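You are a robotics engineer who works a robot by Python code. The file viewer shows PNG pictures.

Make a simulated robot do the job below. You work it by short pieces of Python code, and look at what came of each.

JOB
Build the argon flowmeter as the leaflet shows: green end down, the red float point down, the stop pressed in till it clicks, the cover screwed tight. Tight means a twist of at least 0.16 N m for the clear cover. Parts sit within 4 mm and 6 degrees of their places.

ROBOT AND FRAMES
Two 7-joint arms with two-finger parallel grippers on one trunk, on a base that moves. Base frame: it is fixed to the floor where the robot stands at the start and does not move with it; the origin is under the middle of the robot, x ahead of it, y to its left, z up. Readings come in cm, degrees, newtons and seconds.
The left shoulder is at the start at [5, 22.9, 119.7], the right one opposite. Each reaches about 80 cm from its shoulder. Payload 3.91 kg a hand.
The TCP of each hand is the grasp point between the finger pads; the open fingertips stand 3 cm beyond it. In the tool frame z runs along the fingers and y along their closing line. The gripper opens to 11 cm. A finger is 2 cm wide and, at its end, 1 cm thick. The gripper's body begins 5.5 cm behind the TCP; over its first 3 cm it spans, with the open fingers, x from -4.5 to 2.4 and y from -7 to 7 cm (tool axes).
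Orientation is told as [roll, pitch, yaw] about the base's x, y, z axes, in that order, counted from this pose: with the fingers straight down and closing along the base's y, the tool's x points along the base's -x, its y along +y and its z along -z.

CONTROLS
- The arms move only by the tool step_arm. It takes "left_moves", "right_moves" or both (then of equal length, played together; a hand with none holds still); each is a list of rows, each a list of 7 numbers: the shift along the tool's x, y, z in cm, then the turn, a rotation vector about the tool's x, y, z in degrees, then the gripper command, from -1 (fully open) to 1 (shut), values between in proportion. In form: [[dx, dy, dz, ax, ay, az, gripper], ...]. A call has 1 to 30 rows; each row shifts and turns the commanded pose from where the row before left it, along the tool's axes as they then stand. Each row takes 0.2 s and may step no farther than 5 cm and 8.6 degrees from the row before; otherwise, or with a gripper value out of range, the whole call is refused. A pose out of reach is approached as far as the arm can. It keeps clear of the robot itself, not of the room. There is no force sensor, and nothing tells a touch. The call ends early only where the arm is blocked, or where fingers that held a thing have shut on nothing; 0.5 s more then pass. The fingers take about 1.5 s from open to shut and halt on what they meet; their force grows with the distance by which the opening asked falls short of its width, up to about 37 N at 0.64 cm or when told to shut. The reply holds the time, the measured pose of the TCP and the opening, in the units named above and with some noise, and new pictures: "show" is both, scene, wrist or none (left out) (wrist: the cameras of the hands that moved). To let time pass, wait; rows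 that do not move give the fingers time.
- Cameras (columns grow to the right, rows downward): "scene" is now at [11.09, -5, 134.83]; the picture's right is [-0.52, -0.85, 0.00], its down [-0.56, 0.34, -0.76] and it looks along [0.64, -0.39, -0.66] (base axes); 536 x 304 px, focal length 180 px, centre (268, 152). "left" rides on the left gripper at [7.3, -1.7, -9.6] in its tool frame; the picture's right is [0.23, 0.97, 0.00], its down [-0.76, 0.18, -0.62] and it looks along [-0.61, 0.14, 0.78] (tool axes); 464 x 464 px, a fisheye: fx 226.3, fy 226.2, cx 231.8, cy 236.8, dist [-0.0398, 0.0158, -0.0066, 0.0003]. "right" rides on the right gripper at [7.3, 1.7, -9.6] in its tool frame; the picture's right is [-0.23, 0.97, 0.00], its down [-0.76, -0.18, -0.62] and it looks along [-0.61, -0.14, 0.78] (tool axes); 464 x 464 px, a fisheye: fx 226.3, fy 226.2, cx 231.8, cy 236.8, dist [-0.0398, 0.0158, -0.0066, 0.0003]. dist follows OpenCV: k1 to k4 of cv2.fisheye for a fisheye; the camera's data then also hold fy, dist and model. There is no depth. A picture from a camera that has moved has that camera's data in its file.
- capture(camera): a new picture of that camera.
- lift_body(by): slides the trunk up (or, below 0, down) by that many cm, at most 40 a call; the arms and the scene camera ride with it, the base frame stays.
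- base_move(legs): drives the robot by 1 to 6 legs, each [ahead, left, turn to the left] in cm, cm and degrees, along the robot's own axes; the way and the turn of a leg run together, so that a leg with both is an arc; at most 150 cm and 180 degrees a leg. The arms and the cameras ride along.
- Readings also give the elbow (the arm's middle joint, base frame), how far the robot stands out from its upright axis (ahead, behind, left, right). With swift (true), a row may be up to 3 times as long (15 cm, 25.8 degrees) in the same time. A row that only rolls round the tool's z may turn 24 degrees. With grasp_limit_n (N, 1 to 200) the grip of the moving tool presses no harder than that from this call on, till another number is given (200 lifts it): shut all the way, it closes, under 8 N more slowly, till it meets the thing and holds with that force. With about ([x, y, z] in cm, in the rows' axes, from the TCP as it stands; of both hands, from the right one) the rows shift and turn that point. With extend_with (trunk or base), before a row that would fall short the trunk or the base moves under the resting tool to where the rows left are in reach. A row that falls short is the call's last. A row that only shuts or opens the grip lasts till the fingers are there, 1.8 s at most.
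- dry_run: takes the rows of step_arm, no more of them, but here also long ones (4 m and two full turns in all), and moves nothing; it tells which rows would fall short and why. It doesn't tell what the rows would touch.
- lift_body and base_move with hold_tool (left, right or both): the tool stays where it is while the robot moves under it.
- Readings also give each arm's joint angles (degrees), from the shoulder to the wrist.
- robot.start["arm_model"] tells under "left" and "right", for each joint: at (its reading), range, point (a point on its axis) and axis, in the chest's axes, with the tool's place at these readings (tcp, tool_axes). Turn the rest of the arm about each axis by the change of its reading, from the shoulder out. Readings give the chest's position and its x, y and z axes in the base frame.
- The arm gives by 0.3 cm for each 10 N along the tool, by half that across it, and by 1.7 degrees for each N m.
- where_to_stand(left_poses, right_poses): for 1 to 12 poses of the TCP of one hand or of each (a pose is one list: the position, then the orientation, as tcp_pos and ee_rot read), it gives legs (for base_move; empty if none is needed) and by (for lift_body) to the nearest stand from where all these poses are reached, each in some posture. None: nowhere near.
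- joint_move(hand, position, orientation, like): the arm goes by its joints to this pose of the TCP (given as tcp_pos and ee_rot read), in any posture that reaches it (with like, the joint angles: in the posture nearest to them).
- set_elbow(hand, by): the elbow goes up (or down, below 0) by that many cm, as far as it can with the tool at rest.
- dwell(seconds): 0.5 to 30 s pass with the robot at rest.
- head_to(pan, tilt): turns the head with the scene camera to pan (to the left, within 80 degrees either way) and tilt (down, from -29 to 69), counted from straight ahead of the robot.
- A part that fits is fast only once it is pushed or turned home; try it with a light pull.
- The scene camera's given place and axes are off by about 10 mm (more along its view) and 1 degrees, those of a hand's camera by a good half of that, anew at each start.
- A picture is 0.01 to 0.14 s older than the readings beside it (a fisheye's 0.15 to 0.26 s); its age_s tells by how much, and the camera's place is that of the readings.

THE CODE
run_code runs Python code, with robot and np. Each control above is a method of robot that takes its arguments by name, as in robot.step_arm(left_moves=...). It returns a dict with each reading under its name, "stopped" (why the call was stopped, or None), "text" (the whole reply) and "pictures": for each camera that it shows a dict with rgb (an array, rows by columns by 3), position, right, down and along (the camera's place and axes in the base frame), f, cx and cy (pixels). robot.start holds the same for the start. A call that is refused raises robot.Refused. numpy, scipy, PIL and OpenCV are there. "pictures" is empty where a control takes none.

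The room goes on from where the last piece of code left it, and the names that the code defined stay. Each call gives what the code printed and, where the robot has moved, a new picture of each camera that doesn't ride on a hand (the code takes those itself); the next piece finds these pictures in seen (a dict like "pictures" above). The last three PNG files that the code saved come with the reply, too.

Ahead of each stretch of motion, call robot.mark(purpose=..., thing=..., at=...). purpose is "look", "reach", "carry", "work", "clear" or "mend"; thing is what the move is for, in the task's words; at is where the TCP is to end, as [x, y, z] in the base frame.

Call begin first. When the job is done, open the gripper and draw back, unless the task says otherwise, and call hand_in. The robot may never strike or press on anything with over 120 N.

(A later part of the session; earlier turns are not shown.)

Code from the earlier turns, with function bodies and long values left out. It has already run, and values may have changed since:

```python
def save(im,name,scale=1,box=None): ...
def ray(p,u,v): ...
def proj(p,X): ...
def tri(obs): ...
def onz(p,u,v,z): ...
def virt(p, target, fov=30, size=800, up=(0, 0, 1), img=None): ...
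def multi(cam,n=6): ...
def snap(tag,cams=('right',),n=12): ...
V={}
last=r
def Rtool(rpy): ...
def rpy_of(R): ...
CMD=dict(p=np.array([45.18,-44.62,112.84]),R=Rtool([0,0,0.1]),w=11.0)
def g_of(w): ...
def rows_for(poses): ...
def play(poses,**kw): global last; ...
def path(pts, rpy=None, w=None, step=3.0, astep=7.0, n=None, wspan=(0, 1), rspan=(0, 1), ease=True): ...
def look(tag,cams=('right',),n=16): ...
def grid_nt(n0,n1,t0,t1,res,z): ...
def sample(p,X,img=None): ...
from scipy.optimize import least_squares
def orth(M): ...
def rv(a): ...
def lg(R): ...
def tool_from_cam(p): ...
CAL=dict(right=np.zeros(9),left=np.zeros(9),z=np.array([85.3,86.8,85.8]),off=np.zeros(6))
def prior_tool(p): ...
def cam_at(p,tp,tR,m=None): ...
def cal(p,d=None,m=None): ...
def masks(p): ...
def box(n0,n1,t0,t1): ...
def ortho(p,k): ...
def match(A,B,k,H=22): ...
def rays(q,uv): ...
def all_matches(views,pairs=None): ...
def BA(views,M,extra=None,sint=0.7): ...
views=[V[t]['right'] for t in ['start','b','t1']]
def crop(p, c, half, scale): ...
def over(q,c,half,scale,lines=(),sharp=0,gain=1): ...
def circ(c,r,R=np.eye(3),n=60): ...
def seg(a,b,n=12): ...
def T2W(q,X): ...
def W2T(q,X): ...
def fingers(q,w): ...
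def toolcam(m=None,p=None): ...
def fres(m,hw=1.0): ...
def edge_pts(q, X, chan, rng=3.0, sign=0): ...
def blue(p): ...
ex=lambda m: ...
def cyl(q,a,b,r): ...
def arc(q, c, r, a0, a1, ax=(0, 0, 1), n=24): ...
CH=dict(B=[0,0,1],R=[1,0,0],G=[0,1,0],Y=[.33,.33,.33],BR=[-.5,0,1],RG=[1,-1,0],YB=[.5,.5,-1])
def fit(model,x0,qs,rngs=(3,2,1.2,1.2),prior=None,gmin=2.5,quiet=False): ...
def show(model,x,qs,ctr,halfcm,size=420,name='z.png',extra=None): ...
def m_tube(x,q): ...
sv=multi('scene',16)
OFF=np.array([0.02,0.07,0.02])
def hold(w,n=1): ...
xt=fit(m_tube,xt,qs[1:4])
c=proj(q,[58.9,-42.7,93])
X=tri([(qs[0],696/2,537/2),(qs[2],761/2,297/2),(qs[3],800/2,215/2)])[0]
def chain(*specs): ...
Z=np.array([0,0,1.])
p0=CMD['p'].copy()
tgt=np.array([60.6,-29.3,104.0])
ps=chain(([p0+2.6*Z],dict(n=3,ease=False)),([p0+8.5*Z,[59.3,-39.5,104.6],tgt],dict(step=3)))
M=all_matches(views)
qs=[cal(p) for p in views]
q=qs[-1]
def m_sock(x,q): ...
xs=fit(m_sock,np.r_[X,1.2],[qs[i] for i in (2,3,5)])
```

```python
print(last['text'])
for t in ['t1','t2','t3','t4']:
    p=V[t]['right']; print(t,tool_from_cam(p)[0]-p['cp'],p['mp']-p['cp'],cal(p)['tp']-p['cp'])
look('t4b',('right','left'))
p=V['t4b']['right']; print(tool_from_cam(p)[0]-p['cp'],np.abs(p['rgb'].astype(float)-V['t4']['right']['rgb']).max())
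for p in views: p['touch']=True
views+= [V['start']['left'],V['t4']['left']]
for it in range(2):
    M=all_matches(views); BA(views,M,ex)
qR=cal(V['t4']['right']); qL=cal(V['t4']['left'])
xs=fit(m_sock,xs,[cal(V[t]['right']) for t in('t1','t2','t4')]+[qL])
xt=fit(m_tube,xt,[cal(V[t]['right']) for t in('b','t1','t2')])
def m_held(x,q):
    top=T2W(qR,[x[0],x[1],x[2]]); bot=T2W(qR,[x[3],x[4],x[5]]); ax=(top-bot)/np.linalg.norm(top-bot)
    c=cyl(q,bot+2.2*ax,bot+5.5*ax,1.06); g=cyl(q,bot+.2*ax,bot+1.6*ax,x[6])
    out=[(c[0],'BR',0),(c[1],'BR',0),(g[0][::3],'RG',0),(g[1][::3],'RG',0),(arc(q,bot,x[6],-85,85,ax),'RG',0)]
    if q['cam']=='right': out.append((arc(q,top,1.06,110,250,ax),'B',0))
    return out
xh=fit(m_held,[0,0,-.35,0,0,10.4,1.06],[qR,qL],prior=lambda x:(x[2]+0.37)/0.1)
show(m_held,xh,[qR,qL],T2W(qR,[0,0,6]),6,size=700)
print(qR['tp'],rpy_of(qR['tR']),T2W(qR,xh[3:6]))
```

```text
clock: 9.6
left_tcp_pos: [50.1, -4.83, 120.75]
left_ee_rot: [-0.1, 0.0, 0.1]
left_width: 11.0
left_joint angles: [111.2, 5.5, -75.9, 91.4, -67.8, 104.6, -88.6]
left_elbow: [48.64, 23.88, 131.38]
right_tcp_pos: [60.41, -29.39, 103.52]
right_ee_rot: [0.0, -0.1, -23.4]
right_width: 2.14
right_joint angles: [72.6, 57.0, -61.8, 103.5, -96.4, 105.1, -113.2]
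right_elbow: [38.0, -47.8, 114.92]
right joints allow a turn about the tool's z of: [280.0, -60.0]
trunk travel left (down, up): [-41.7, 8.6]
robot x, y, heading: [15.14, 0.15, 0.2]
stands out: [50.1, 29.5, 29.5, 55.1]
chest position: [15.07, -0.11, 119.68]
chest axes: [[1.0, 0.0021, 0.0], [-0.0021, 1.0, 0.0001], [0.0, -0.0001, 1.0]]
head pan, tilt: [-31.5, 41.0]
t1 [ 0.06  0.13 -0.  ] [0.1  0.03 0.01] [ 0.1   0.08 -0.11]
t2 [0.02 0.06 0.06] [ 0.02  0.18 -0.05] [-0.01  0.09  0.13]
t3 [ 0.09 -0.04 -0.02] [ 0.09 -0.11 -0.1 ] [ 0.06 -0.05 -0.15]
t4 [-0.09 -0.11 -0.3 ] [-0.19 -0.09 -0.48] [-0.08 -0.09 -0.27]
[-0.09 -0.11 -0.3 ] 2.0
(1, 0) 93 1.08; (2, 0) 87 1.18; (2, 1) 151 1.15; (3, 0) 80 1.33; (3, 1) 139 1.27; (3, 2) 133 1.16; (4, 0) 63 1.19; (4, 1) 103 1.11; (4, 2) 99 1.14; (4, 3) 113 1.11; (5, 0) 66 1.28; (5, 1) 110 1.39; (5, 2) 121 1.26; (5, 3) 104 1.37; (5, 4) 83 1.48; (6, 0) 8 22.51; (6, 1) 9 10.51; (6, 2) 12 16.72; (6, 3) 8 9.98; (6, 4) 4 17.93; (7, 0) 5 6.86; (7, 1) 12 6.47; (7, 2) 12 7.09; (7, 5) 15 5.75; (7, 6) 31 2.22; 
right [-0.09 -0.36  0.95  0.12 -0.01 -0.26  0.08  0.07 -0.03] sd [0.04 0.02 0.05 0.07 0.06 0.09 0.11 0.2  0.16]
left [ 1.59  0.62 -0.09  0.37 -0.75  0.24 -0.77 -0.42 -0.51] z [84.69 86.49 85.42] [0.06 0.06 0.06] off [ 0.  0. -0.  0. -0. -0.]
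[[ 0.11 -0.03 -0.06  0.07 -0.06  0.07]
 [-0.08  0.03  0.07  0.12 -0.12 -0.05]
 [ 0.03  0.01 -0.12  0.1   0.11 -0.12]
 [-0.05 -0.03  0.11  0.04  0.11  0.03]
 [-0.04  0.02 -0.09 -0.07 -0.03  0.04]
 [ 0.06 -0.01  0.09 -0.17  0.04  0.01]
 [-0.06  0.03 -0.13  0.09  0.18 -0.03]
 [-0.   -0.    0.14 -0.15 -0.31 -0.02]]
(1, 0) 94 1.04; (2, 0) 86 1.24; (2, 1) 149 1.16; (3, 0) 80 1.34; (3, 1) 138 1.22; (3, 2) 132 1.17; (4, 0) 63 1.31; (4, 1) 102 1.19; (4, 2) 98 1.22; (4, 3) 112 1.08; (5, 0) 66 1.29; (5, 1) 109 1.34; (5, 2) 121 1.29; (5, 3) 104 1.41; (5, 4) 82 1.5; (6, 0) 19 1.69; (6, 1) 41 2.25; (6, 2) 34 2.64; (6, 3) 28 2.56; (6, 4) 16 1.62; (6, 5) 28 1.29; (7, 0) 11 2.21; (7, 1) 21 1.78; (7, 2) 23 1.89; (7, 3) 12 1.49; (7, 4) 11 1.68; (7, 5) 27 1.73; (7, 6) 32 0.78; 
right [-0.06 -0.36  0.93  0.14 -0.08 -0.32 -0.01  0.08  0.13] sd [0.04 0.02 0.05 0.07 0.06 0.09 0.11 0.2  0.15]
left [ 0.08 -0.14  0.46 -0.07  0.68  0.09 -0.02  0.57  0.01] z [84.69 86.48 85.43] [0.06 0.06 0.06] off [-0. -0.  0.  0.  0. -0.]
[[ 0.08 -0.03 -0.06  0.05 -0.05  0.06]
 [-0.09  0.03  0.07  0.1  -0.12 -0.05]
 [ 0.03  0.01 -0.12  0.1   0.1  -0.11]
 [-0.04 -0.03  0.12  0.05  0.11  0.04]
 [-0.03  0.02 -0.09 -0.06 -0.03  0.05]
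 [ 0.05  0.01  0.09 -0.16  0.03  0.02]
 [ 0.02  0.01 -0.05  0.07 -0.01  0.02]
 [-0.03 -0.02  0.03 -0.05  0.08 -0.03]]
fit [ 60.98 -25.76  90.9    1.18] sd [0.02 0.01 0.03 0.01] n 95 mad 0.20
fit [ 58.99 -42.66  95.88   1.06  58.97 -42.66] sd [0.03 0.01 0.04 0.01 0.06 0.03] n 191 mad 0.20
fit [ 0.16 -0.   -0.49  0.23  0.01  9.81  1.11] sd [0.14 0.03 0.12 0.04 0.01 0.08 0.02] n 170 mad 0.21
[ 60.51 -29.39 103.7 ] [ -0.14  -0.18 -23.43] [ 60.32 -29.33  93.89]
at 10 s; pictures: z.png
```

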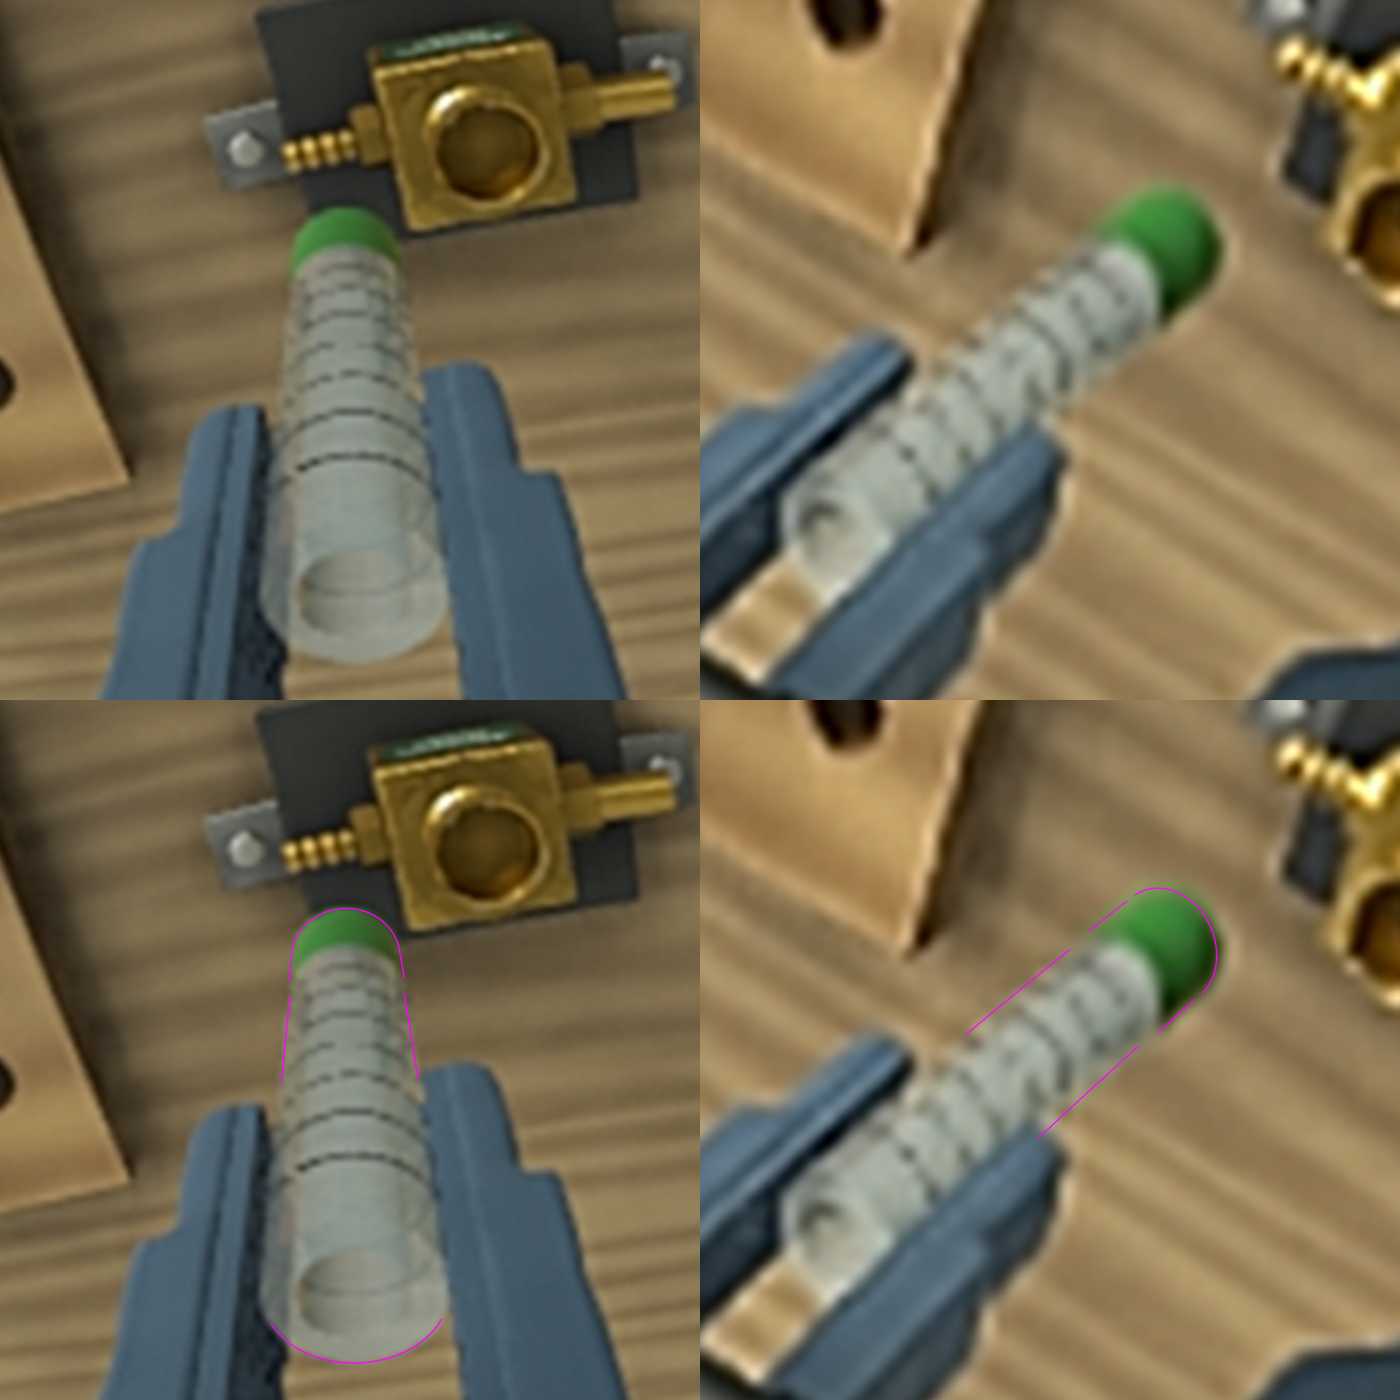

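```python
for it in range(2):
    M=all_matches(views); BA(views,M,ex)
qR=cal(V['t4']['right']); qL=cal(V['t4']['left'])
Rq=lambda *ts:[cal(V[t]['right']) for t in ts]
def m_hole(x,q): return [(circ([x[0],x[1],CAL['z'][1]],x[2]),'R',0)]
fit(m_hole,[59,-42.66,1.2],[qR]);fit(m_hole,[59,-42.66,1.2],[qL])
def m_sq(x,q):
    a=np.radians(x[4]); e1=np.array([np.cos(a),np.sin(a),0]); e2=np.array([-e1[1],e1[0],0]); c=x[:3]; h=x[3]; out=[]
    for u,v in((e1,e2),(-e1,e2),(e2,e1),(-e2,e1)): out.append((seg(c+h*u-.85*h*v,c+h*u+.85*h*v,14),'YB',0))
    return out
xs=fit(m_sock,xs,Rq('t1','t2','t4'))
fit(m_sock,xs,[qL],prior=lambda x:(x[2]-xs[2])*1000)
xq=fit(m_sq,[61,-25.75,89.3,2.2,-23.5],Rq('t1','t2','t4'))
xt=fit(m_tube,xt,Rq('b','t1','t2'))
print('tube in tool at grasp',W2T(Rq('t3')[0],xt[:3]),W2T(Rq('t3')[0],[xt[4],xt[5],87.6]))
xh=fit(m_held,xh,[qR,qL],prior=lambda x:(x[2]+0.45)/0.03)
show(m_sq,xq,Rq('t2','t4')+[qL],xs[:3],4.5,size=550,extra=lambda q:[circ(xs[:3],xs[3]),circ(xs[:3],1.42)])
a=crop(V['t3']['right'],(236,210),60,6);b=crop(V['t4']['right'],(236,210),60,6)
save(np.hstack([a,b,np.clip(128+2*(a.astype(int)-b),0,255)]),'z2.png',0.8)
```

```text
(1, 0) 93 1.11; (2, 0) 85 1.25; (2, 1) 150 1.17; (3, 0) 80 1.29; (3, 1) 139 1.28; (3, 2) 133 1.15; (4, 0) 63 1.29; (4, 1) 103 1.17; (4, 2) 99 1.16; (4, 3) 113 1.11; (5, 0) 66 1.26; (5, 1) 110 1.32; (5, 2) 121 1.27; (5, 3) 104 1.47; (5, 4) 83 1.39; (6, 0) 37 1.06; (6, 1) 65 0.92; (6, 2) 80 0.97; (6, 3) 64 1.06; (6, 4) 45 1.05; (6, 5) 56 0.88; (7, 0) 19 1.05; (7, 1) 40 1.0; (7, 2) 39 0.84; (7, 3) 31 1.08; (7, 4) 29 0.82; (7, 5) 44 0.85; (7, 6) 30 0.86; 
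right [-0.05 -0.36  0.92  0.15 -0.07 -0.32  0.1   0.05  0.05] sd [0.04 0.02 0.05 0.06 0.06 0.09 0.1  0.18 0.14]
left [-0.02 -0.04  0.66 -0.03  0.5   0.06 -0.09  1.06  0.85] z [84.69 86.49 85.42] [0.06 0.06 0.06] off [ 0. -0. -0. -0. -0.  0.]
[[ 0.08 -0.03 -0.05  0.04 -0.04  0.05]
 [-0.1   0.03  0.07  0.1  -0.12 -0.05]
 [ 0.03  0.01 -0.11  0.1   0.1  -0.11]
 [-0.04 -0.03  0.12  0.05  0.11  0.04]
 [-0.03  0.02 -0.1  -0.06 -0.03  0.05]
 [ 0.05  0.01  0.09 -0.17  0.03  0.02]
 [ 0.05  0.01 -0.06  0.08 -0.02  0.01]
 [-0.05 -0.01  0.03 -0.07  0.07 -0.02]]
(1, 0) 92 1.06; (2, 0) 85 1.24; (2, 1) 150 1.18; (3, 0) 80 1.32; (3, 1) 139 1.21; (3, 2) 133 1.13; (4, 0) 63 1.31; (4, 1) 103 1.13; (4, 2) 99 1.19; (4, 3) 113 1.11; (5, 0) 66 1.27; (5, 1) 109 1.29; (5, 2) 120 1.25; (5, 3) 103 1.46; (5, 4) 82 1.4; (6, 0) 37 1.08; (6, 1) 65 0.87; (6, 2) 80 0.96; (6, 3) 64 1.03; (6, 4) 45 1.01; (6, 5) 56 0.88; (7, 0) 19 1.05; (7, 1) 40 0.97; (7, 2) 39 0.89; (7, 3) 31 1.08; (7, 4) 29 0.85; (7, 5) 44 0.92; (7, 6) 30 0.94; 
right [-0.05 -0.36  0.92  0.15 -0.07 -0.32  0.1   0.05  0.04] sd [0.04 0.02 0.05 0.06 0.06 0.09 0.1  0.18 0.14]
left [-0.01 -0.03  0.66 -0.03  0.5   0.05 -0.07  1.09  0.86] z [84.69 86.49 85.42] [0.06 0.06 0.06] off [ 0. -0.  0.  0.  0.  0.]
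[[ 0.08 -0.03 -0.06  0.04 -0.04  0.05]
 [-0.1   0.03  0.08  0.1  -0.12 -0.05]
 [ 0.03  0.   -0.11  0.1   0.1  -0.11]
 [-0.04 -0.03  0.12  0.05  0.1   0.04]
 [-0.03  0.02 -0.1  -0.06 -0.03  0.05]
 [ 0.05  0.01  0.09 -0.17  0.03  0.02]
 [ 0.05  0.01 -0.06  0.08 -0.02  0.01]
 [-0.05 -0.01  0.03 -0.07  0.07 -0.02]]
fit [ 58.97 -42.67   1.11] sd [0.01 0.02 0.01] n 60 mad 0.09
fit [ 58.94 -42.68   1.08] sd [0.03 0.03 0.02] n 60 mad 0.10
fit [ 60.99 -25.76  90.89   1.18] sd [0.02 0.02 0.04 0.01] n 71 mad 0.19
fit [ 61.02 -25.76  90.89   1.15] sd [0.05 0.05 0.   0.03] n 25 mad 0.08
fit [ 60.98 -25.74  89.11   2.21 -22.59] sd [0.01 0.01 0.03 0.01 0.29] n 154 mad 0.20
fit [ 59.   -42.67  95.87   1.06  58.98 -42.67] sd [0.03 0.01 0.04 0.01 0.06 0.03] n 191 mad 0.20
tube in tool at grasp [ 0.09  0.1  -0.45] [0.13 0.1  7.82]
fit [ 0.11 -0.01 -0.45  0.2   0.    9.9   1.11] sd [0.02 0.01 0.02 0.04 0.01 0.08 0.01] n 171 mad 0.20
at 10 s; pictures: z.png, z2.png
```

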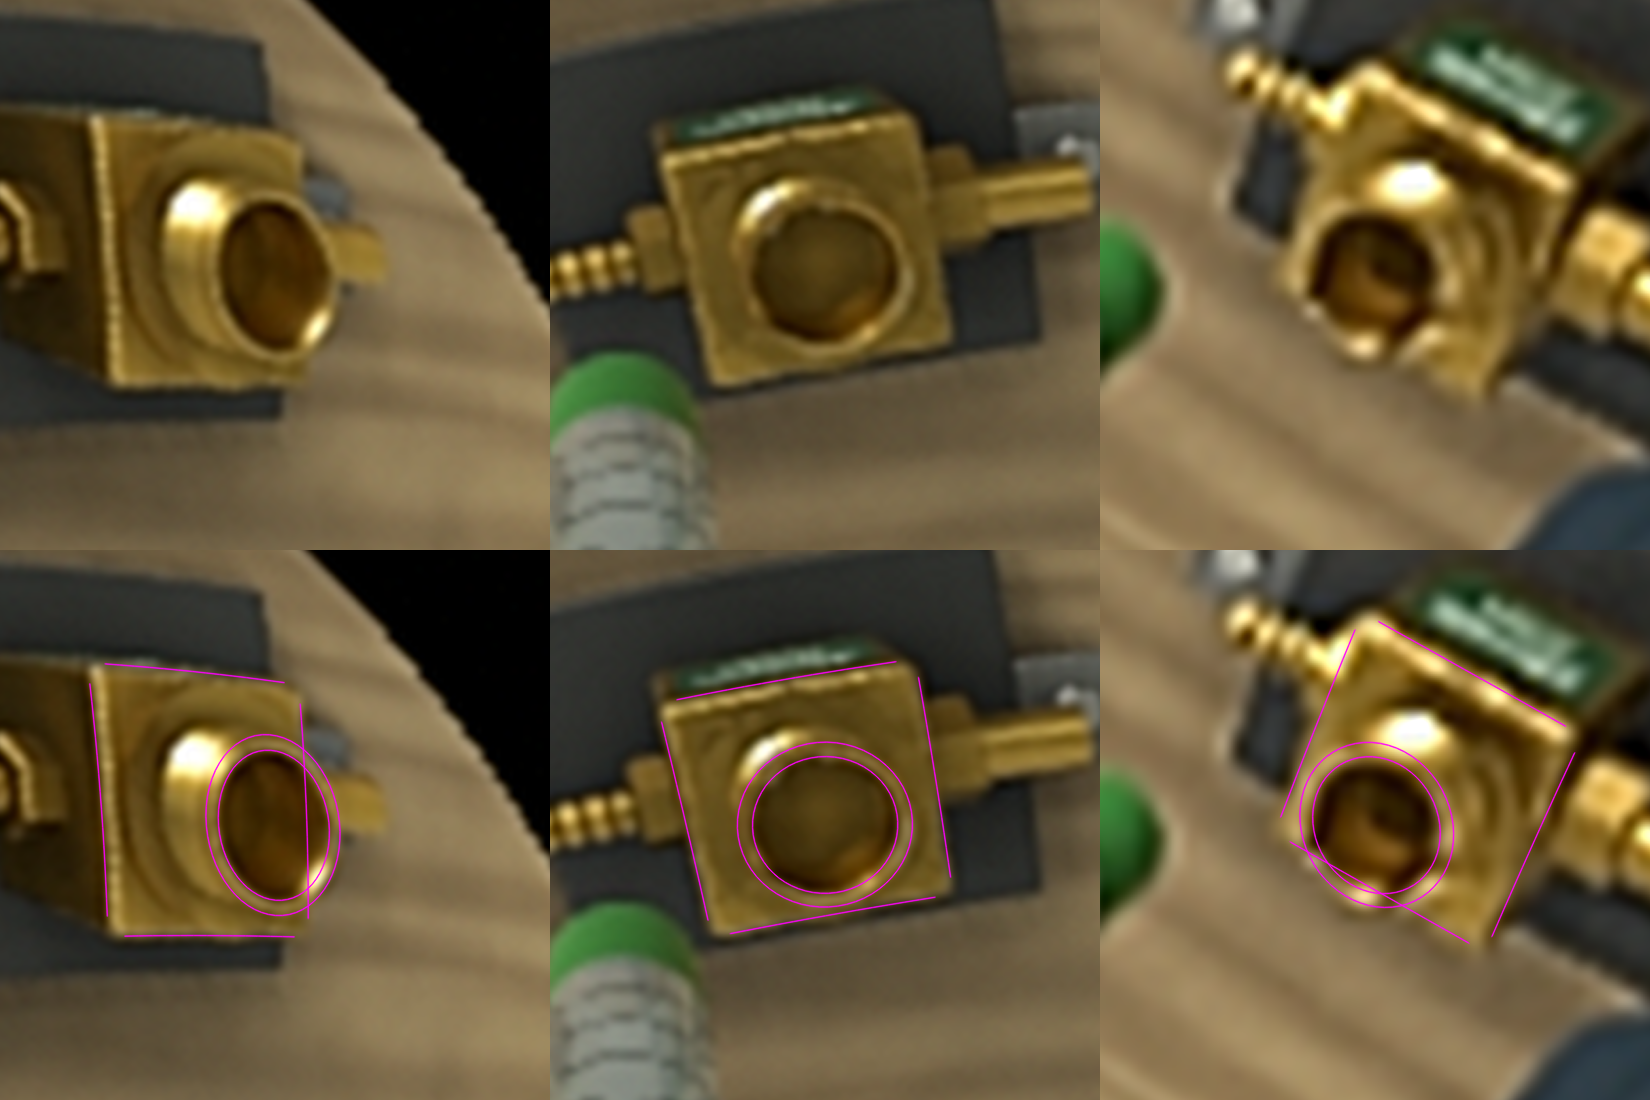

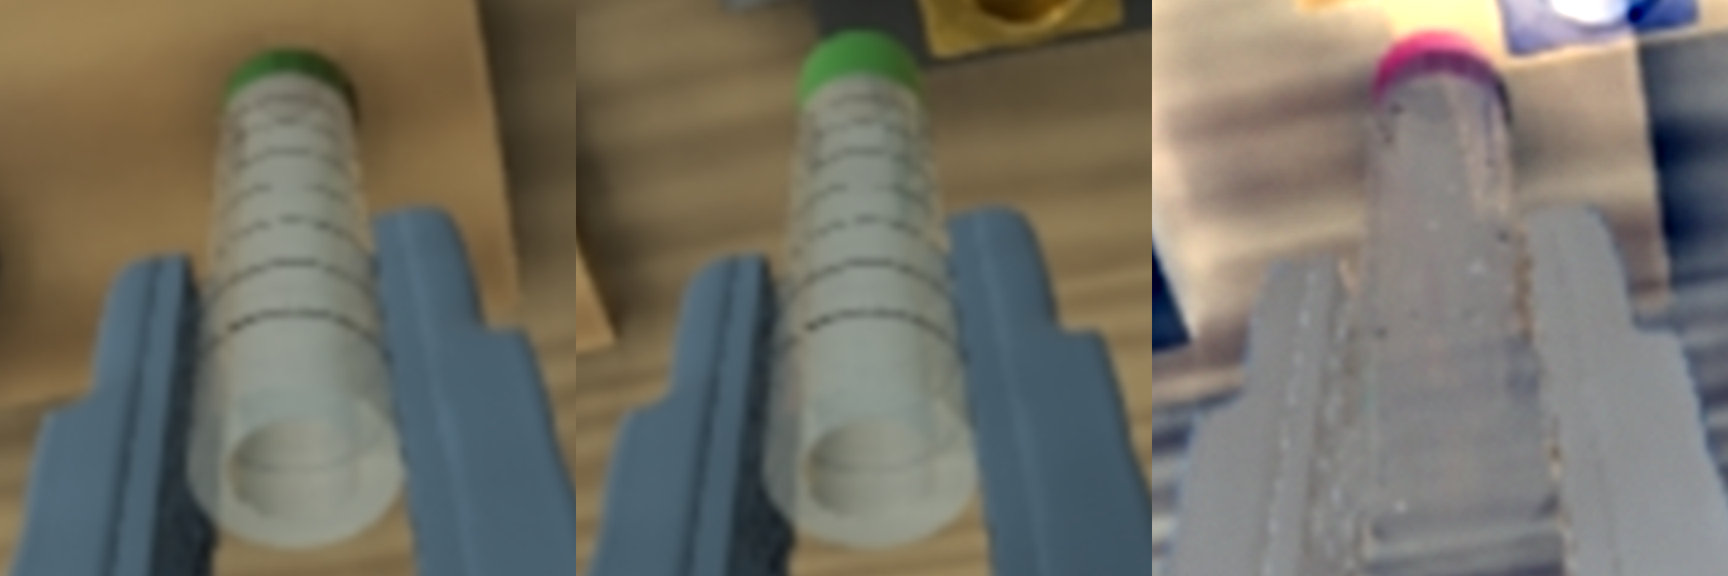

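```python
REF=[[ortho(p,k) for k in range(3)] for p in views[1:6]]
def localize(p,its=2):
    for it in range(its):
        O=[ortho(p,k) for k in range(3)]; U=[];XW=[];LW=[]
        for Rf in REF:
            for k in range(3):
                for ua,ub,Lw,kk in match(O[k],Rf[k],k):
                    U.append(ua);XW.append(onz(Rf[k][2],*ub,CAL['z'][k]));LW.append(Lw)
        U,XW,LW=map(np.array,(U,XW,LW))
        def f(d):
            q=cal(p,d); da=rays(q,U); o=q['position']
            r=np.einsum('nij,nj->ni',LW,(o+da*((XW[:,2]-o[2])/da[:,2])[:,None]-XW)[:,:2]); n=np.linalg.norm(r,axis=1,keepdims=True)+1e-9
            f.med=np.median(n)
            return np.r_[(r/n*np.sqrt(4*np.log1p(n*n/4))).ravel()*.6,d/np.r_[[.07]*3,[.13]*3]]
        s=least_squares(f,p.get('d',np.zeros(6))); p['d']=s.x
    q=cal(p); print('loc',p['tag'],p['cam'],q['tp'],rpy_of(q['tR']),'d',s.x,'n',len(U),'med %.2f'%f.med,'sd',np.sqrt(np.diag(np.linalg.inv(s.jac.T@s.jac))))
    return q
def see(tag,left=True):
    look(tag,('right','left') if left else ('right',))
    global qR,qL
    qR=localize(V[tag]['right'])
    if left: qL=localize(V[tag]['left'])
    CMD.update(p=qR['tp'].copy(),R=qR['tR'].copy())
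CMD.update(p=qR['tp'].copy(),R=qR['tR'].copy())
SOCK=np.array([60.99,-25.75,90.9]); tb=np.array([0.18,0,9.95]); tt=np.array([0.11,-0.01,-0.45])
def upright(axis_tool,yaw):
    R=Rtool([0,0,yaw]); a=R@(axis_tool/np.linalg.norm(axis_tool)); return rv(np.degrees(np.cross(a,-Z)))@R
Rg=upright(tb-tt,-23.5); pg=SOCK+0.55*Z-Rg@tb; print(rpy_of(Rg),pg)
play(path([pg+1.6*Z,pg],rpy=rpy_of(Rg),step=1.6))
see('t5')
xh=fit(m_held,xh,[qR,qL],prior=lambda x:(x[2]+0.45)/0.03)
print('bottom-sock',T2W(qR,tb)-SOCK,T2W(qR,xh[3:6])-SOCK,'top',T2W(qR,tt)-SOCK)
show(m_held,xh,[qR,qL],SOCK+Z,4.5,size=600,extra=lambda q:[circ(SOCK,1.42)]+[m[0] for m in m_sq(xq,q)])
```

```text
[ -0.06  -0.39 -23.5 ] [ 61.1  -25.79 101.4 ]
t 10.7 stop None cmd [ 61.1  -25.79 101.4 ] [ -0.06  -0.39 -23.5 ] err [0.1  0.1  0.25] [-0.04  0.29  0.1 ] w 2.14 j [71.3, 51.6, -63.7, 103.1, -99.0, 103.6, -108.7]
loc t5 right [ 61.13 -25.81 101.99] [ -0.07  -0.13 -23.43] d [-0.08 -0.11  0.29 -0.02 -0.03  0.05] n 464 med 1.40 sd [0.01 0.01 0.01 0.01 0.01 0.  ]
loc t5 left [ 50.11  -4.87 120.62] [-0.   -0.04  0.22] d [-0.05  0.    0.01 -0.08  0.06 -0.02] n 163 med 1.01 sd [0.02 0.02 0.03 0.03 0.03 0.02]
fit [ 0.11 -0.01 -0.45  0.14 -0.01 10.12  1.13] sd [0.02 0.01 0.02 0.05 0.01 0.1  0.01] n 170 mad 0.21
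bottom-sock [-0.01 -0.    1.14] [ 0.02 -0.03  0.97] top [ 0.03 -0.02 11.54]
at 11 s; pictures: scene, z.png
```

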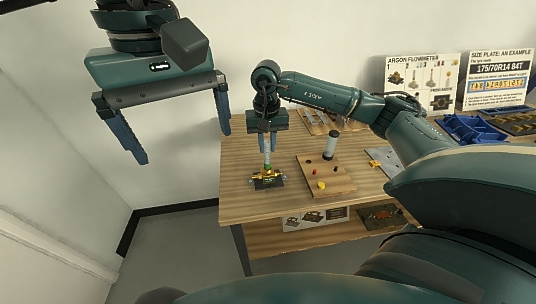

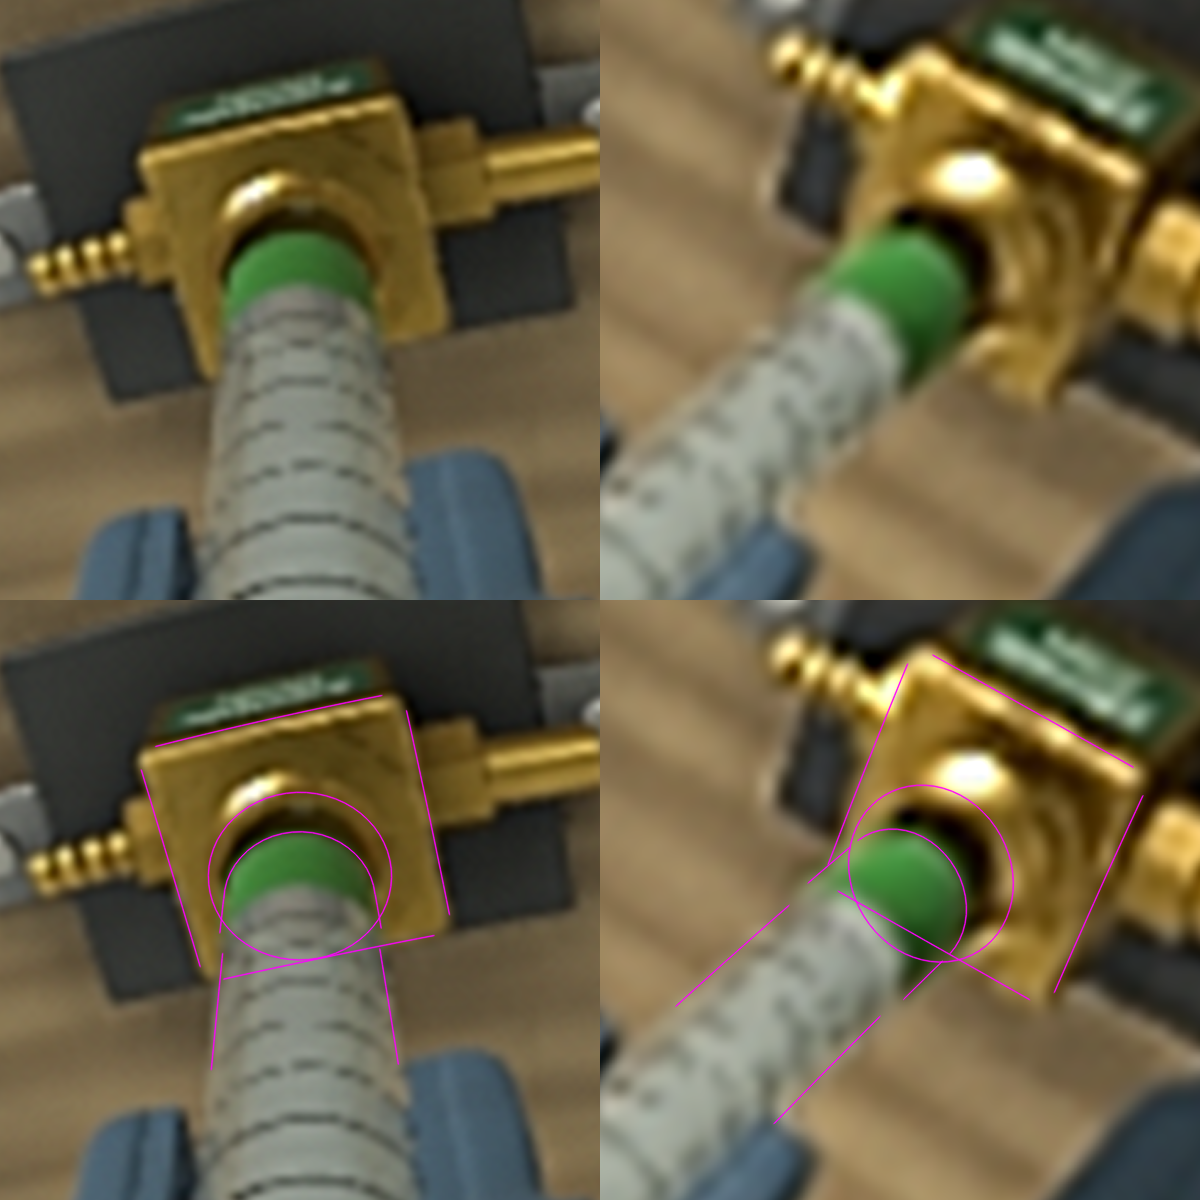

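```python
qR=localize(V['t5']['right'],2)
for t in ['t1','t2','t4','t5']:
    fit(m_sq,xq,Rq(t),prior=lambda x:(x[2]-xq[2])*1000)
fit(m_hole,[59,-42.66,1.2],[qR])
views.append(V['t5']['right']); V['t5']['right']['touch']=True
M=all_matches(views); BA(views,M,ex)
qR=cal(V['t5']['right']); print(qR['tp'],rpy_of(qR['tR']))
print(last['text'])
```

```text
loc t5 right [ 61.13 -25.81 101.99] [ -0.07  -0.13 -23.43] d [-0.08 -0.11  0.29 -0.02 -0.03  0.05] n 465 med 1.36 sd [0.01 0.01 0.01 0.01 0.01 0.  ]
fit [ 60.99 -25.72  89.11   2.22 -22.61] sd [0.02 0.02 0.   0.01 0.63] n 51 mad 0.10
fit [ 61.   -25.75  89.11   2.21 -22.87] sd [0.01 0.02 0.   0.01 0.49] n 53 mad 0.12
fit [ 60.97 -25.74  89.11   2.21 -22.35] sd [0.01 0.01 0.   0.01 0.4 ] n 54 mad 0.10
fit [ 60.95 -25.74  89.11   2.2  -22.64] sd [0.01 0.01 0.   0.01 0.42] n 44 mad 0.10
fit [ 58.97 -42.68   1.11] sd [0.02 0.02 0.01] n 60 mad 0.05
(1, 0) 92 1.07; (2, 0) 85 1.22; (2, 1) 150 1.16; (3, 0) 80 1.3; (3, 1) 139 1.24; (3, 2) 133 1.11; (4, 0) 63 1.28; (4, 1) 103 1.16; (4, 2) 99 1.19; (4, 3) 113 1.07; (5, 0) 66 1.27; (5, 1) 109 1.28; (5, 2) 120 1.25; (5, 3) 103 1.43; (5, 4) 82 1.39; (6, 0) 37 1.13; (6, 1) 65 0.87; (6, 2) 80 0.96; (6, 3) 64 1.01; (6, 4) 45 1.03; (6, 5) 56 0.88; (7, 0) 19 1.06; (7, 1) 40 1.0; (7, 2) 39 0.86; (7, 3) 31 1.08; (7, 4) 29 0.78; (7, 5) 44 0.9; (7, 6) 30 0.88; (8, 0) 60 1.53; (8, 1) 96 1.34; (8, 2) 101 1.25; (8, 3) 87 1.38; (8, 4) 73 1.41; (8, 5) 107 1.35; (8, 6) 56 0.86; (8, 7) 44 0.89; 
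right [-0.05 -0.35  0.92  0.18 -0.1  -0.32  0.11  0.02  0.14] sd [0.03 0.02 0.05 0.06 0.05 0.08 0.09 0.18 0.12]
left [-0.02  0.04  0.7   0.03  0.49  0.08 -0.06  0.92  0.89] z [84.59 86.39 85.32] [0.06 0.06 0.06] off [ 0.  0. -0.  0. -0.  0.]
[[ 0.06 -0.02 -0.07  0.04 -0.02  0.03]
 [-0.1   0.03  0.05  0.09 -0.11 -0.06]
 [ 0.05  0.01 -0.15  0.1   0.11 -0.11]
 [-0.01 -0.03  0.07  0.06  0.1   0.04]
 [-0.01  0.03 -0.16 -0.05 -0.03  0.05]
 [ 0.07  0.04  0.03 -0.17  0.03  0.02]
 [ 0.04  0.01 -0.06  0.07 -0.02  0.  ]
 [-0.04 -0.01  0.03 -0.07  0.07 -0.01]
 [-0.06 -0.07  0.24 -0.03 -0.03  0.05]]
[ 61.15 -25.77 101.94] [ -0.07  -0.13 -23.43]
clock: 10.7
left_tcp_pos: [50.11, -4.82, 120.75]
left_ee_rot: [-0.1, 0.0, 0.1]
left_width: 11.0
left_joint angles: [111.2, 5.5, -75.9, 91.4, -67.8, 104.6, -88.6]
left_elbow: [48.64, 23.88, 131.38]
right_tcp_pos: [61.2, -25.69, 101.65]
right_ee_rot: [-0.1, -0.1, -23.4]
right_width: 2.14
right_joint angles: [71.3, 51.6, -63.7, 103.1, -99.0, 103.6, -108.7]
right_elbow: [39.97, -46.07, 113.68]
right joints allow a turn about the tool's z of: [280.0, -60.0]
trunk travel left (down, up): [-41.7, 8.6]
robot x, y, heading: [15.14, 0.15, 0.2]
stands out: [50.8, 29.5, 29.5, 53.2]
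chest position: [15.08, -0.1, 119.68]
chest axes: [[1.0, 0.0021, 0.0], [-0.0021, 1.0, 0.0001], [0.0, -0.0001, 1.0]]
head pan, tilt: [-31.5, 41.0]
at 11 s; pictures: none, as the robot has not moved
```

```python
REF=[[ortho(p,k) for k in range(3)] for p in views[1:6]+[views[8]]]
xs=fit(m_sock,xs,Rq('t1','t2','t4')); xq=fit(m_sq,xq,Rq('t1','t2','t4','t5'))
SOCK=np.r_[(xs[:2]+xq[:2])/2,xs[2]]; tb=np.array([0.17,0,10.0])
CMD.update(p=qR['tp'].copy(),R=qR['tR'].copy())
e=T2W(qR,tb)-SOCK; print(SOCK,e)
pg=CMD['p']-e-1.4*Z
robot.mark(purpose='carry',thing='tube with the green end',at=pg.round(2).tolist())
play(path([pg],n=7))
see('t6')
print('bottom-sock',T2W(qR,tb)-SOCK,'top',T2W(qR,tt)-SOCK)
show(m_held,xh,[qR,qL],SOCK+3*Z,7,size=650,extra=lambda q:[circ(SOCK,1.42)])
def diff(t0,t1,c=(236,210),half=60,name='z2.png',cam='right'):
    a=crop(V[t0][cam],c,half,280/half);b=crop(V[t1][cam],c,half,280/half)
    save(np.hstack([a,b,np.clip(128+2*(a.astype(int)-b),0,255)]),name)
diff('t5','t6')
```

```text
fit [ 61.02 -25.73  90.79   1.18] sd [0.02 0.02 0.04 0.01] n 71 mad 0.14
fit [ 61.01 -25.72  89.02   2.22 -22.54] sd [0.01 0.01 0.02 0.01 0.24] n 197 mad 0.12
[ 61.02 -25.72  90.79] [-0.    0.    1.14]
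t 12.3 stop None cmd [ 61.16 -25.77  99.4 ] [ -0.07  -0.13 -23.43] err [-0.1   0.    0.08] [-0.03  0.03  0.03] w 2.14 j [69.0, 51.8, -64.8, 102.9, -100.9, 101.0, -109.3]
loc t6 right [ 61.17 -25.68  99.46] [ -0.13  -0.13 -23.43] d [ 0.06  0.04  0.02 -0.02 -0.04  0.03] n 507 med 1.38 sd [0.   0.01 0.   0.01 0.01 0.  ]
loc t6 left [ 50.1   -4.88 120.64] [-0.01 -0.02  0.22] d [ 0.05 -0.12 -0.1   0.02  0.11 -0.01] n 199 med 0.96 sd [0.02 0.02 0.03 0.02 0.03 0.02]
bottom-sock [ 0.01  0.08 -1.34] top [0.05 0.08 9.11]
at 12 s; pictures: scene, z.png, z2.png
```

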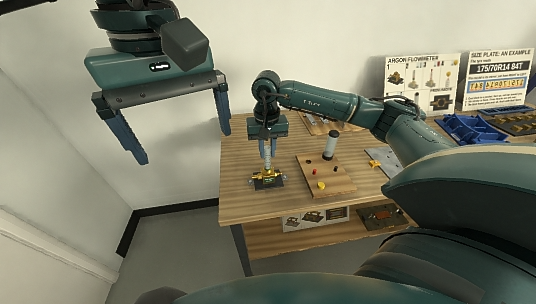

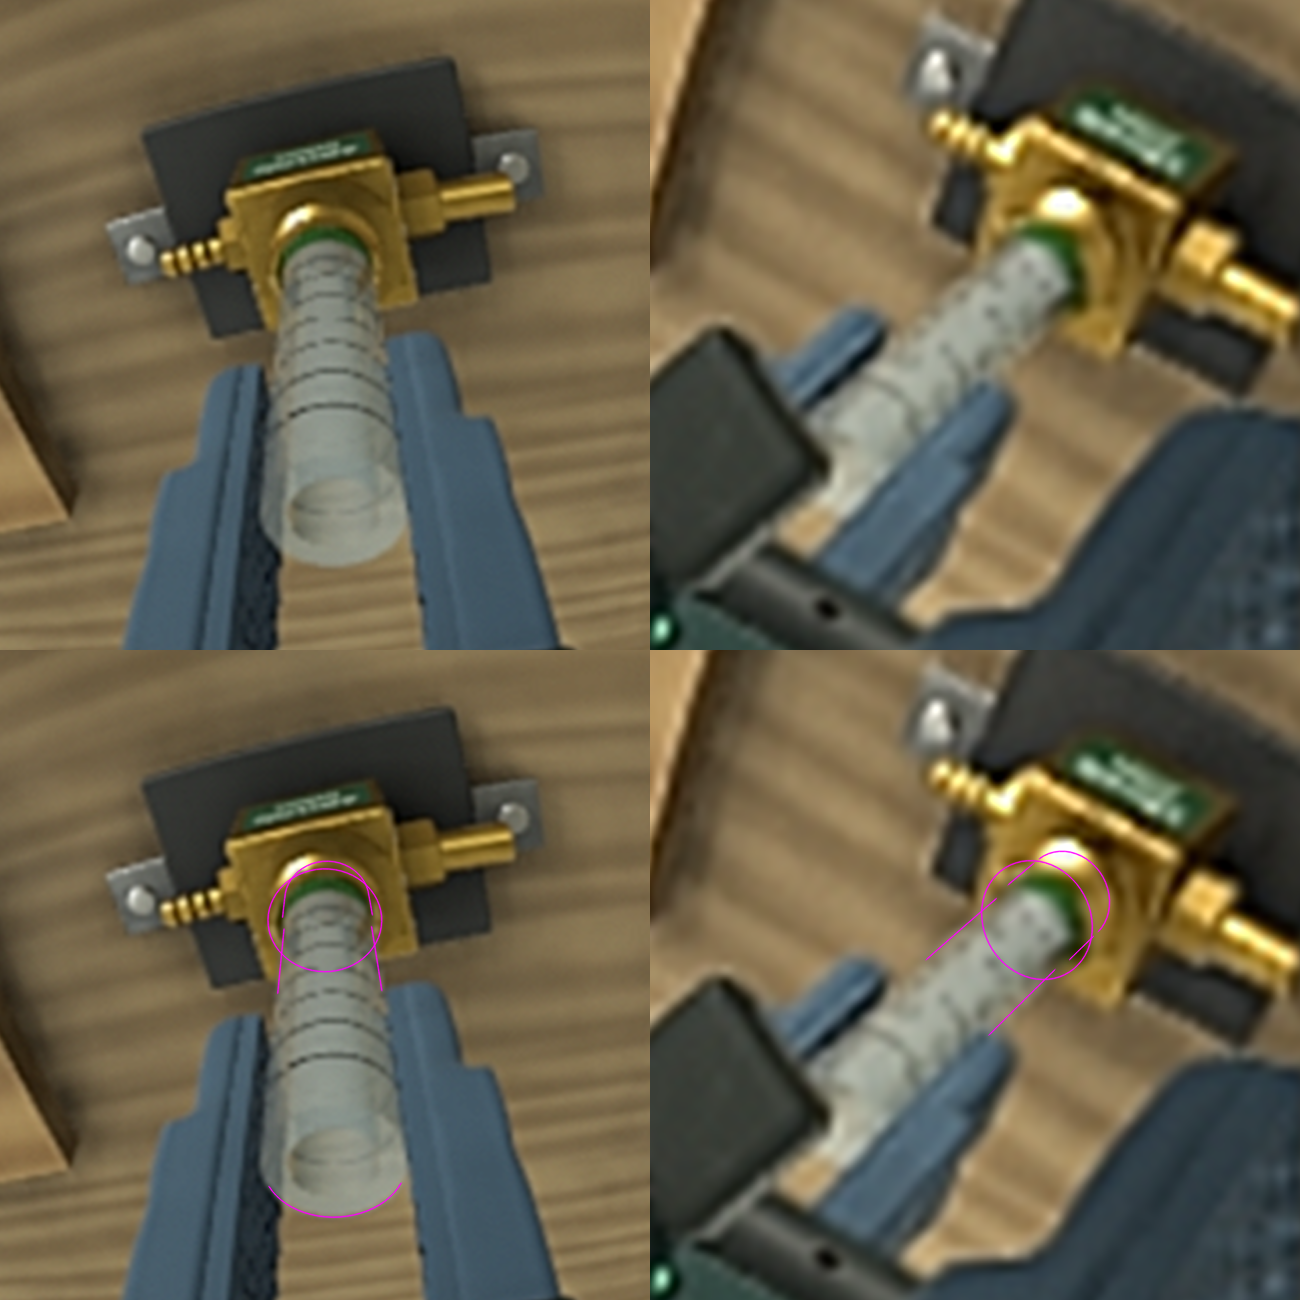

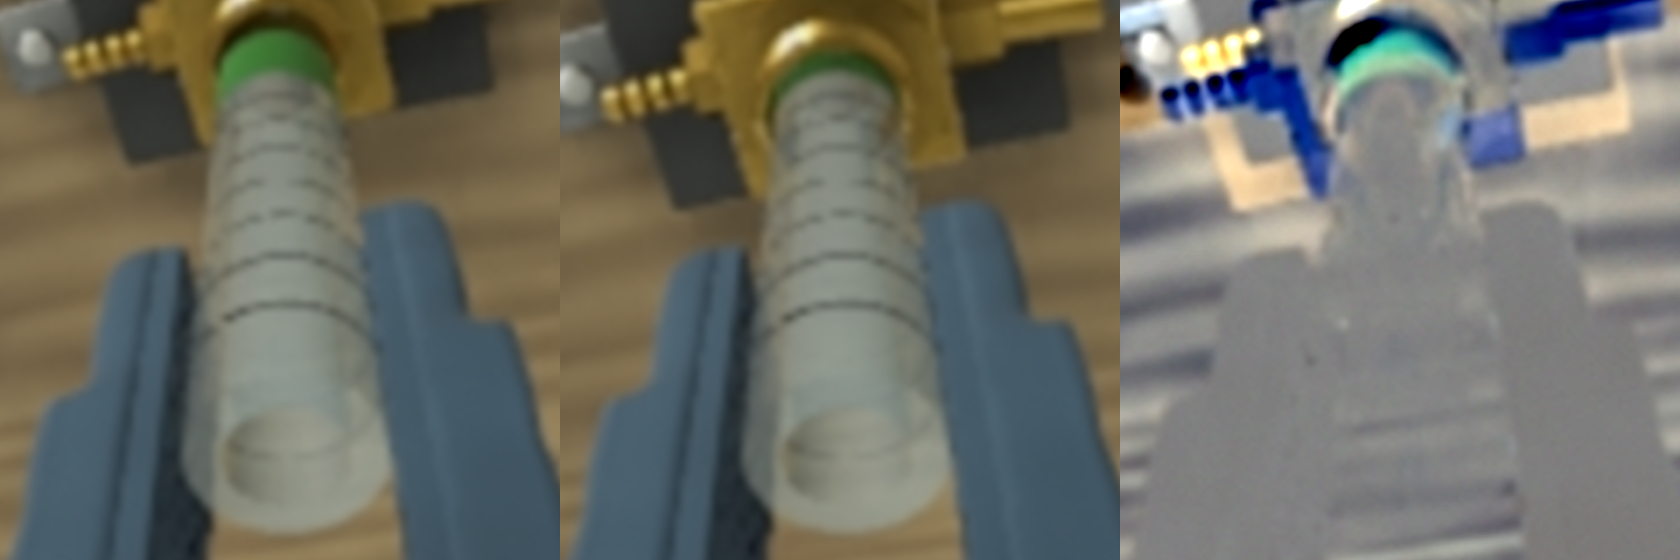

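```python
pg=CMD['p']+[-0.02,-0.06,-0.9]
robot.mark(purpose='work',thing='tube with the green end',at=pg.round(2).tolist())
play(path([pg],n=4))
see('t7')
print('bottom-sock',T2W(qR,tb)-SOCK,'top',T2W(qR,tt)-SOCK,'short',qR['tp']-pg)
diff('t6','t7')
diff('t6','t7',proj(qL,SOCK+2*Z),25,'z.png','left')
```

```text
t 13.9 stop None cmd [ 61.15 -25.74  98.56] [ -0.13  -0.13 -23.43] err [ 0.08 -0.1   0.69] [ 0.03 -0.67 -0.17] w 2.14 j [68.7, 51.7, -65.0, 102.7, -101.7, 100.4, -109.3]
loc t7 right [ 61.34 -25.71  99.12] [ -0.05  -0.76 -23.62] d [ 0.04  0.09 -0.14  0.03 -0.06  0.04] n 497 med 1.32 sd [0.   0.01 0.   0.01 0.01 0.  ]
loc t7 left [ 49.93  -4.83 120.71] [-0.02 -0.09  0.21] d [-0.04 -0.1  -0.14  0.    0.06 -0.08] n 196 med 0.86 sd [0.02 0.02 0.03 0.03 0.03 0.02]
bottom-sock [ 0.28  0.02 -1.68] top [0.21 0.05 8.77] short [0.19 0.03 0.56]
at 14 s; pictures: scene, z2.png, z.png
```

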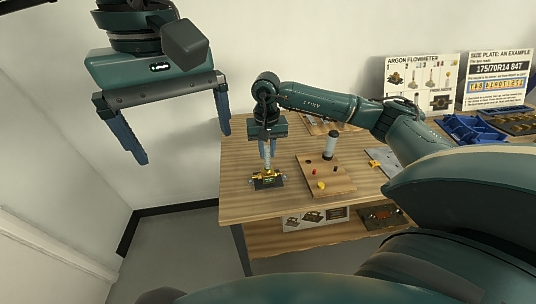

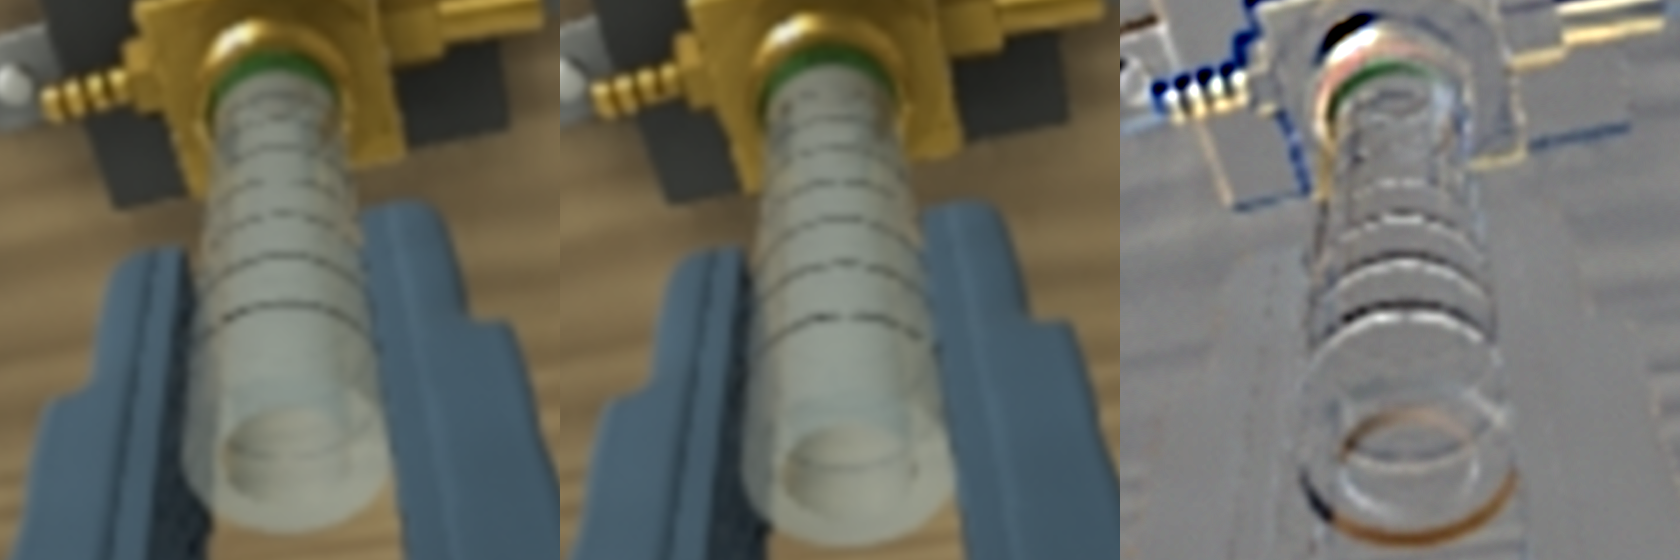

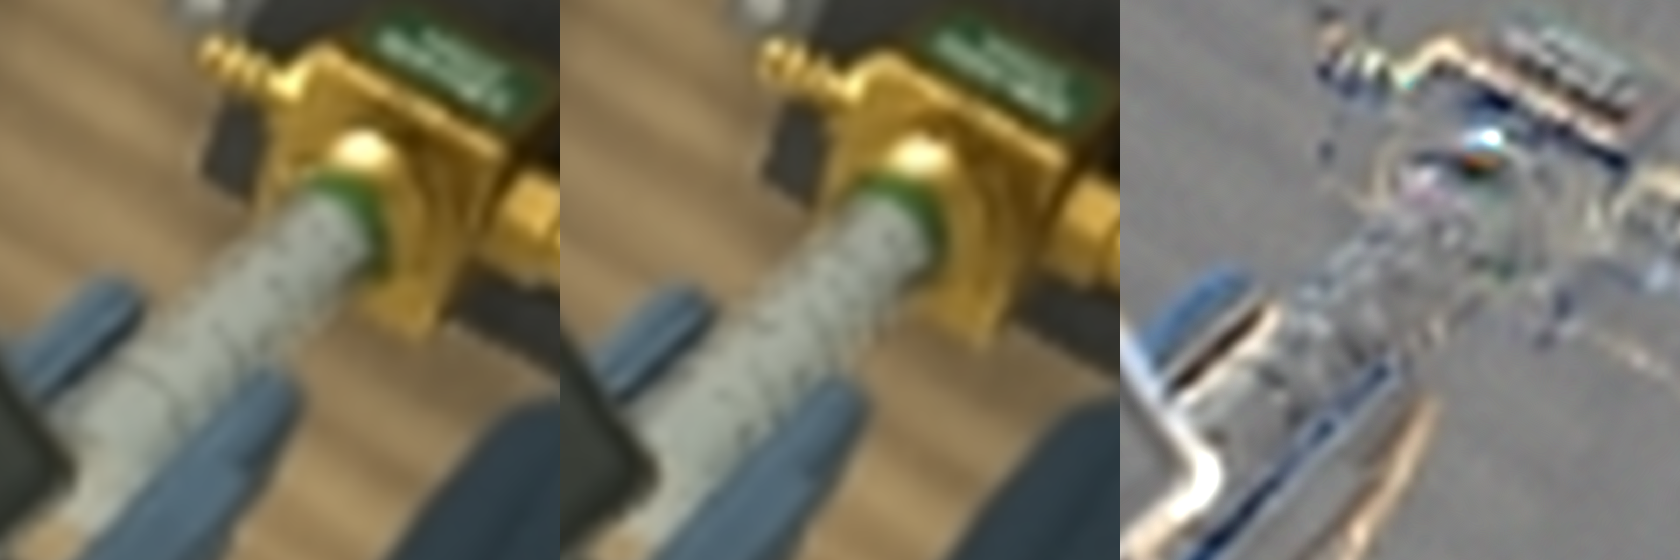

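```python
ims=[]
for q in [cal(V['t4']['left']),cal(V['t1']['right']),cal(V['t2']['right']),cal(V['t4']['right'])]:
    c=proj(q,SOCK-.5*Z); half=2.2/np.linalg.norm(q['position']-SOCK)*226; sc=420.5/2/half
    q=dict(q); q['rgb']=np.clip(255*(q['rgb']/170.)**0.9,0,255).astype(np.uint8)
    ims.append(np.vstack([over(q,c,half,sc,[],1.0),over(q,c,half,sc,[(arc(q,SOCK-d*Z,1.12,110,250),col) for d,col in[(1.4,(255,0,255)),(1.9,(0,255,255))]]+[(circ(SOCK,1.18),(0,255,0))],1.0)]))
save(np.hstack(ims),'z.png')
def m_in(x,q):
    top=np.array([x[0],x[1],x[2]]); bot=np.array([x[3],x[4],SOCK[2]]); ax=(top-bot)/np.linalg.norm(top-bot)
    c=cyl(q,bot+1.2*ax,bot+5*ax,1.07); out=[(c[0],'BR',0),(c[1],'BR',0)]
    if q['cam']=='right': out.append((arc(q,top,1.06,110,250,ax),'B',0))
    return out
for t in ['t6','t7']:
    xi=fit(m_in,[61.1,-25.7,99.85,61.02,-25.72],[cal(V[t]['right']),cal(V[t]['left'])],prior=lambda x:(x[3:5]-SOCK[:2])/0.1); print(xi[:3]-SOCK)
o,d=ray(V['t2']['right'],35,335)
save(virt(V['t2']['right'],o+d*50,45,900)['rgb'],'leaf.png')
```

```text
fit [ 60.78 -25.46 100.2   61.03 -25.59] sd [0.13 0.09 0.13 0.05 0.04] n 99 mad 0.20
[-0.24  0.27  9.41]
fit [ 61.02 -25.51 100.02  61.01 -25.61] sd [0.14 0.1  0.14 0.05 0.04] n 98 mad 0.25
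[0.   0.21 9.22]
at 14 s; pictures: z.png, leaf.png
```

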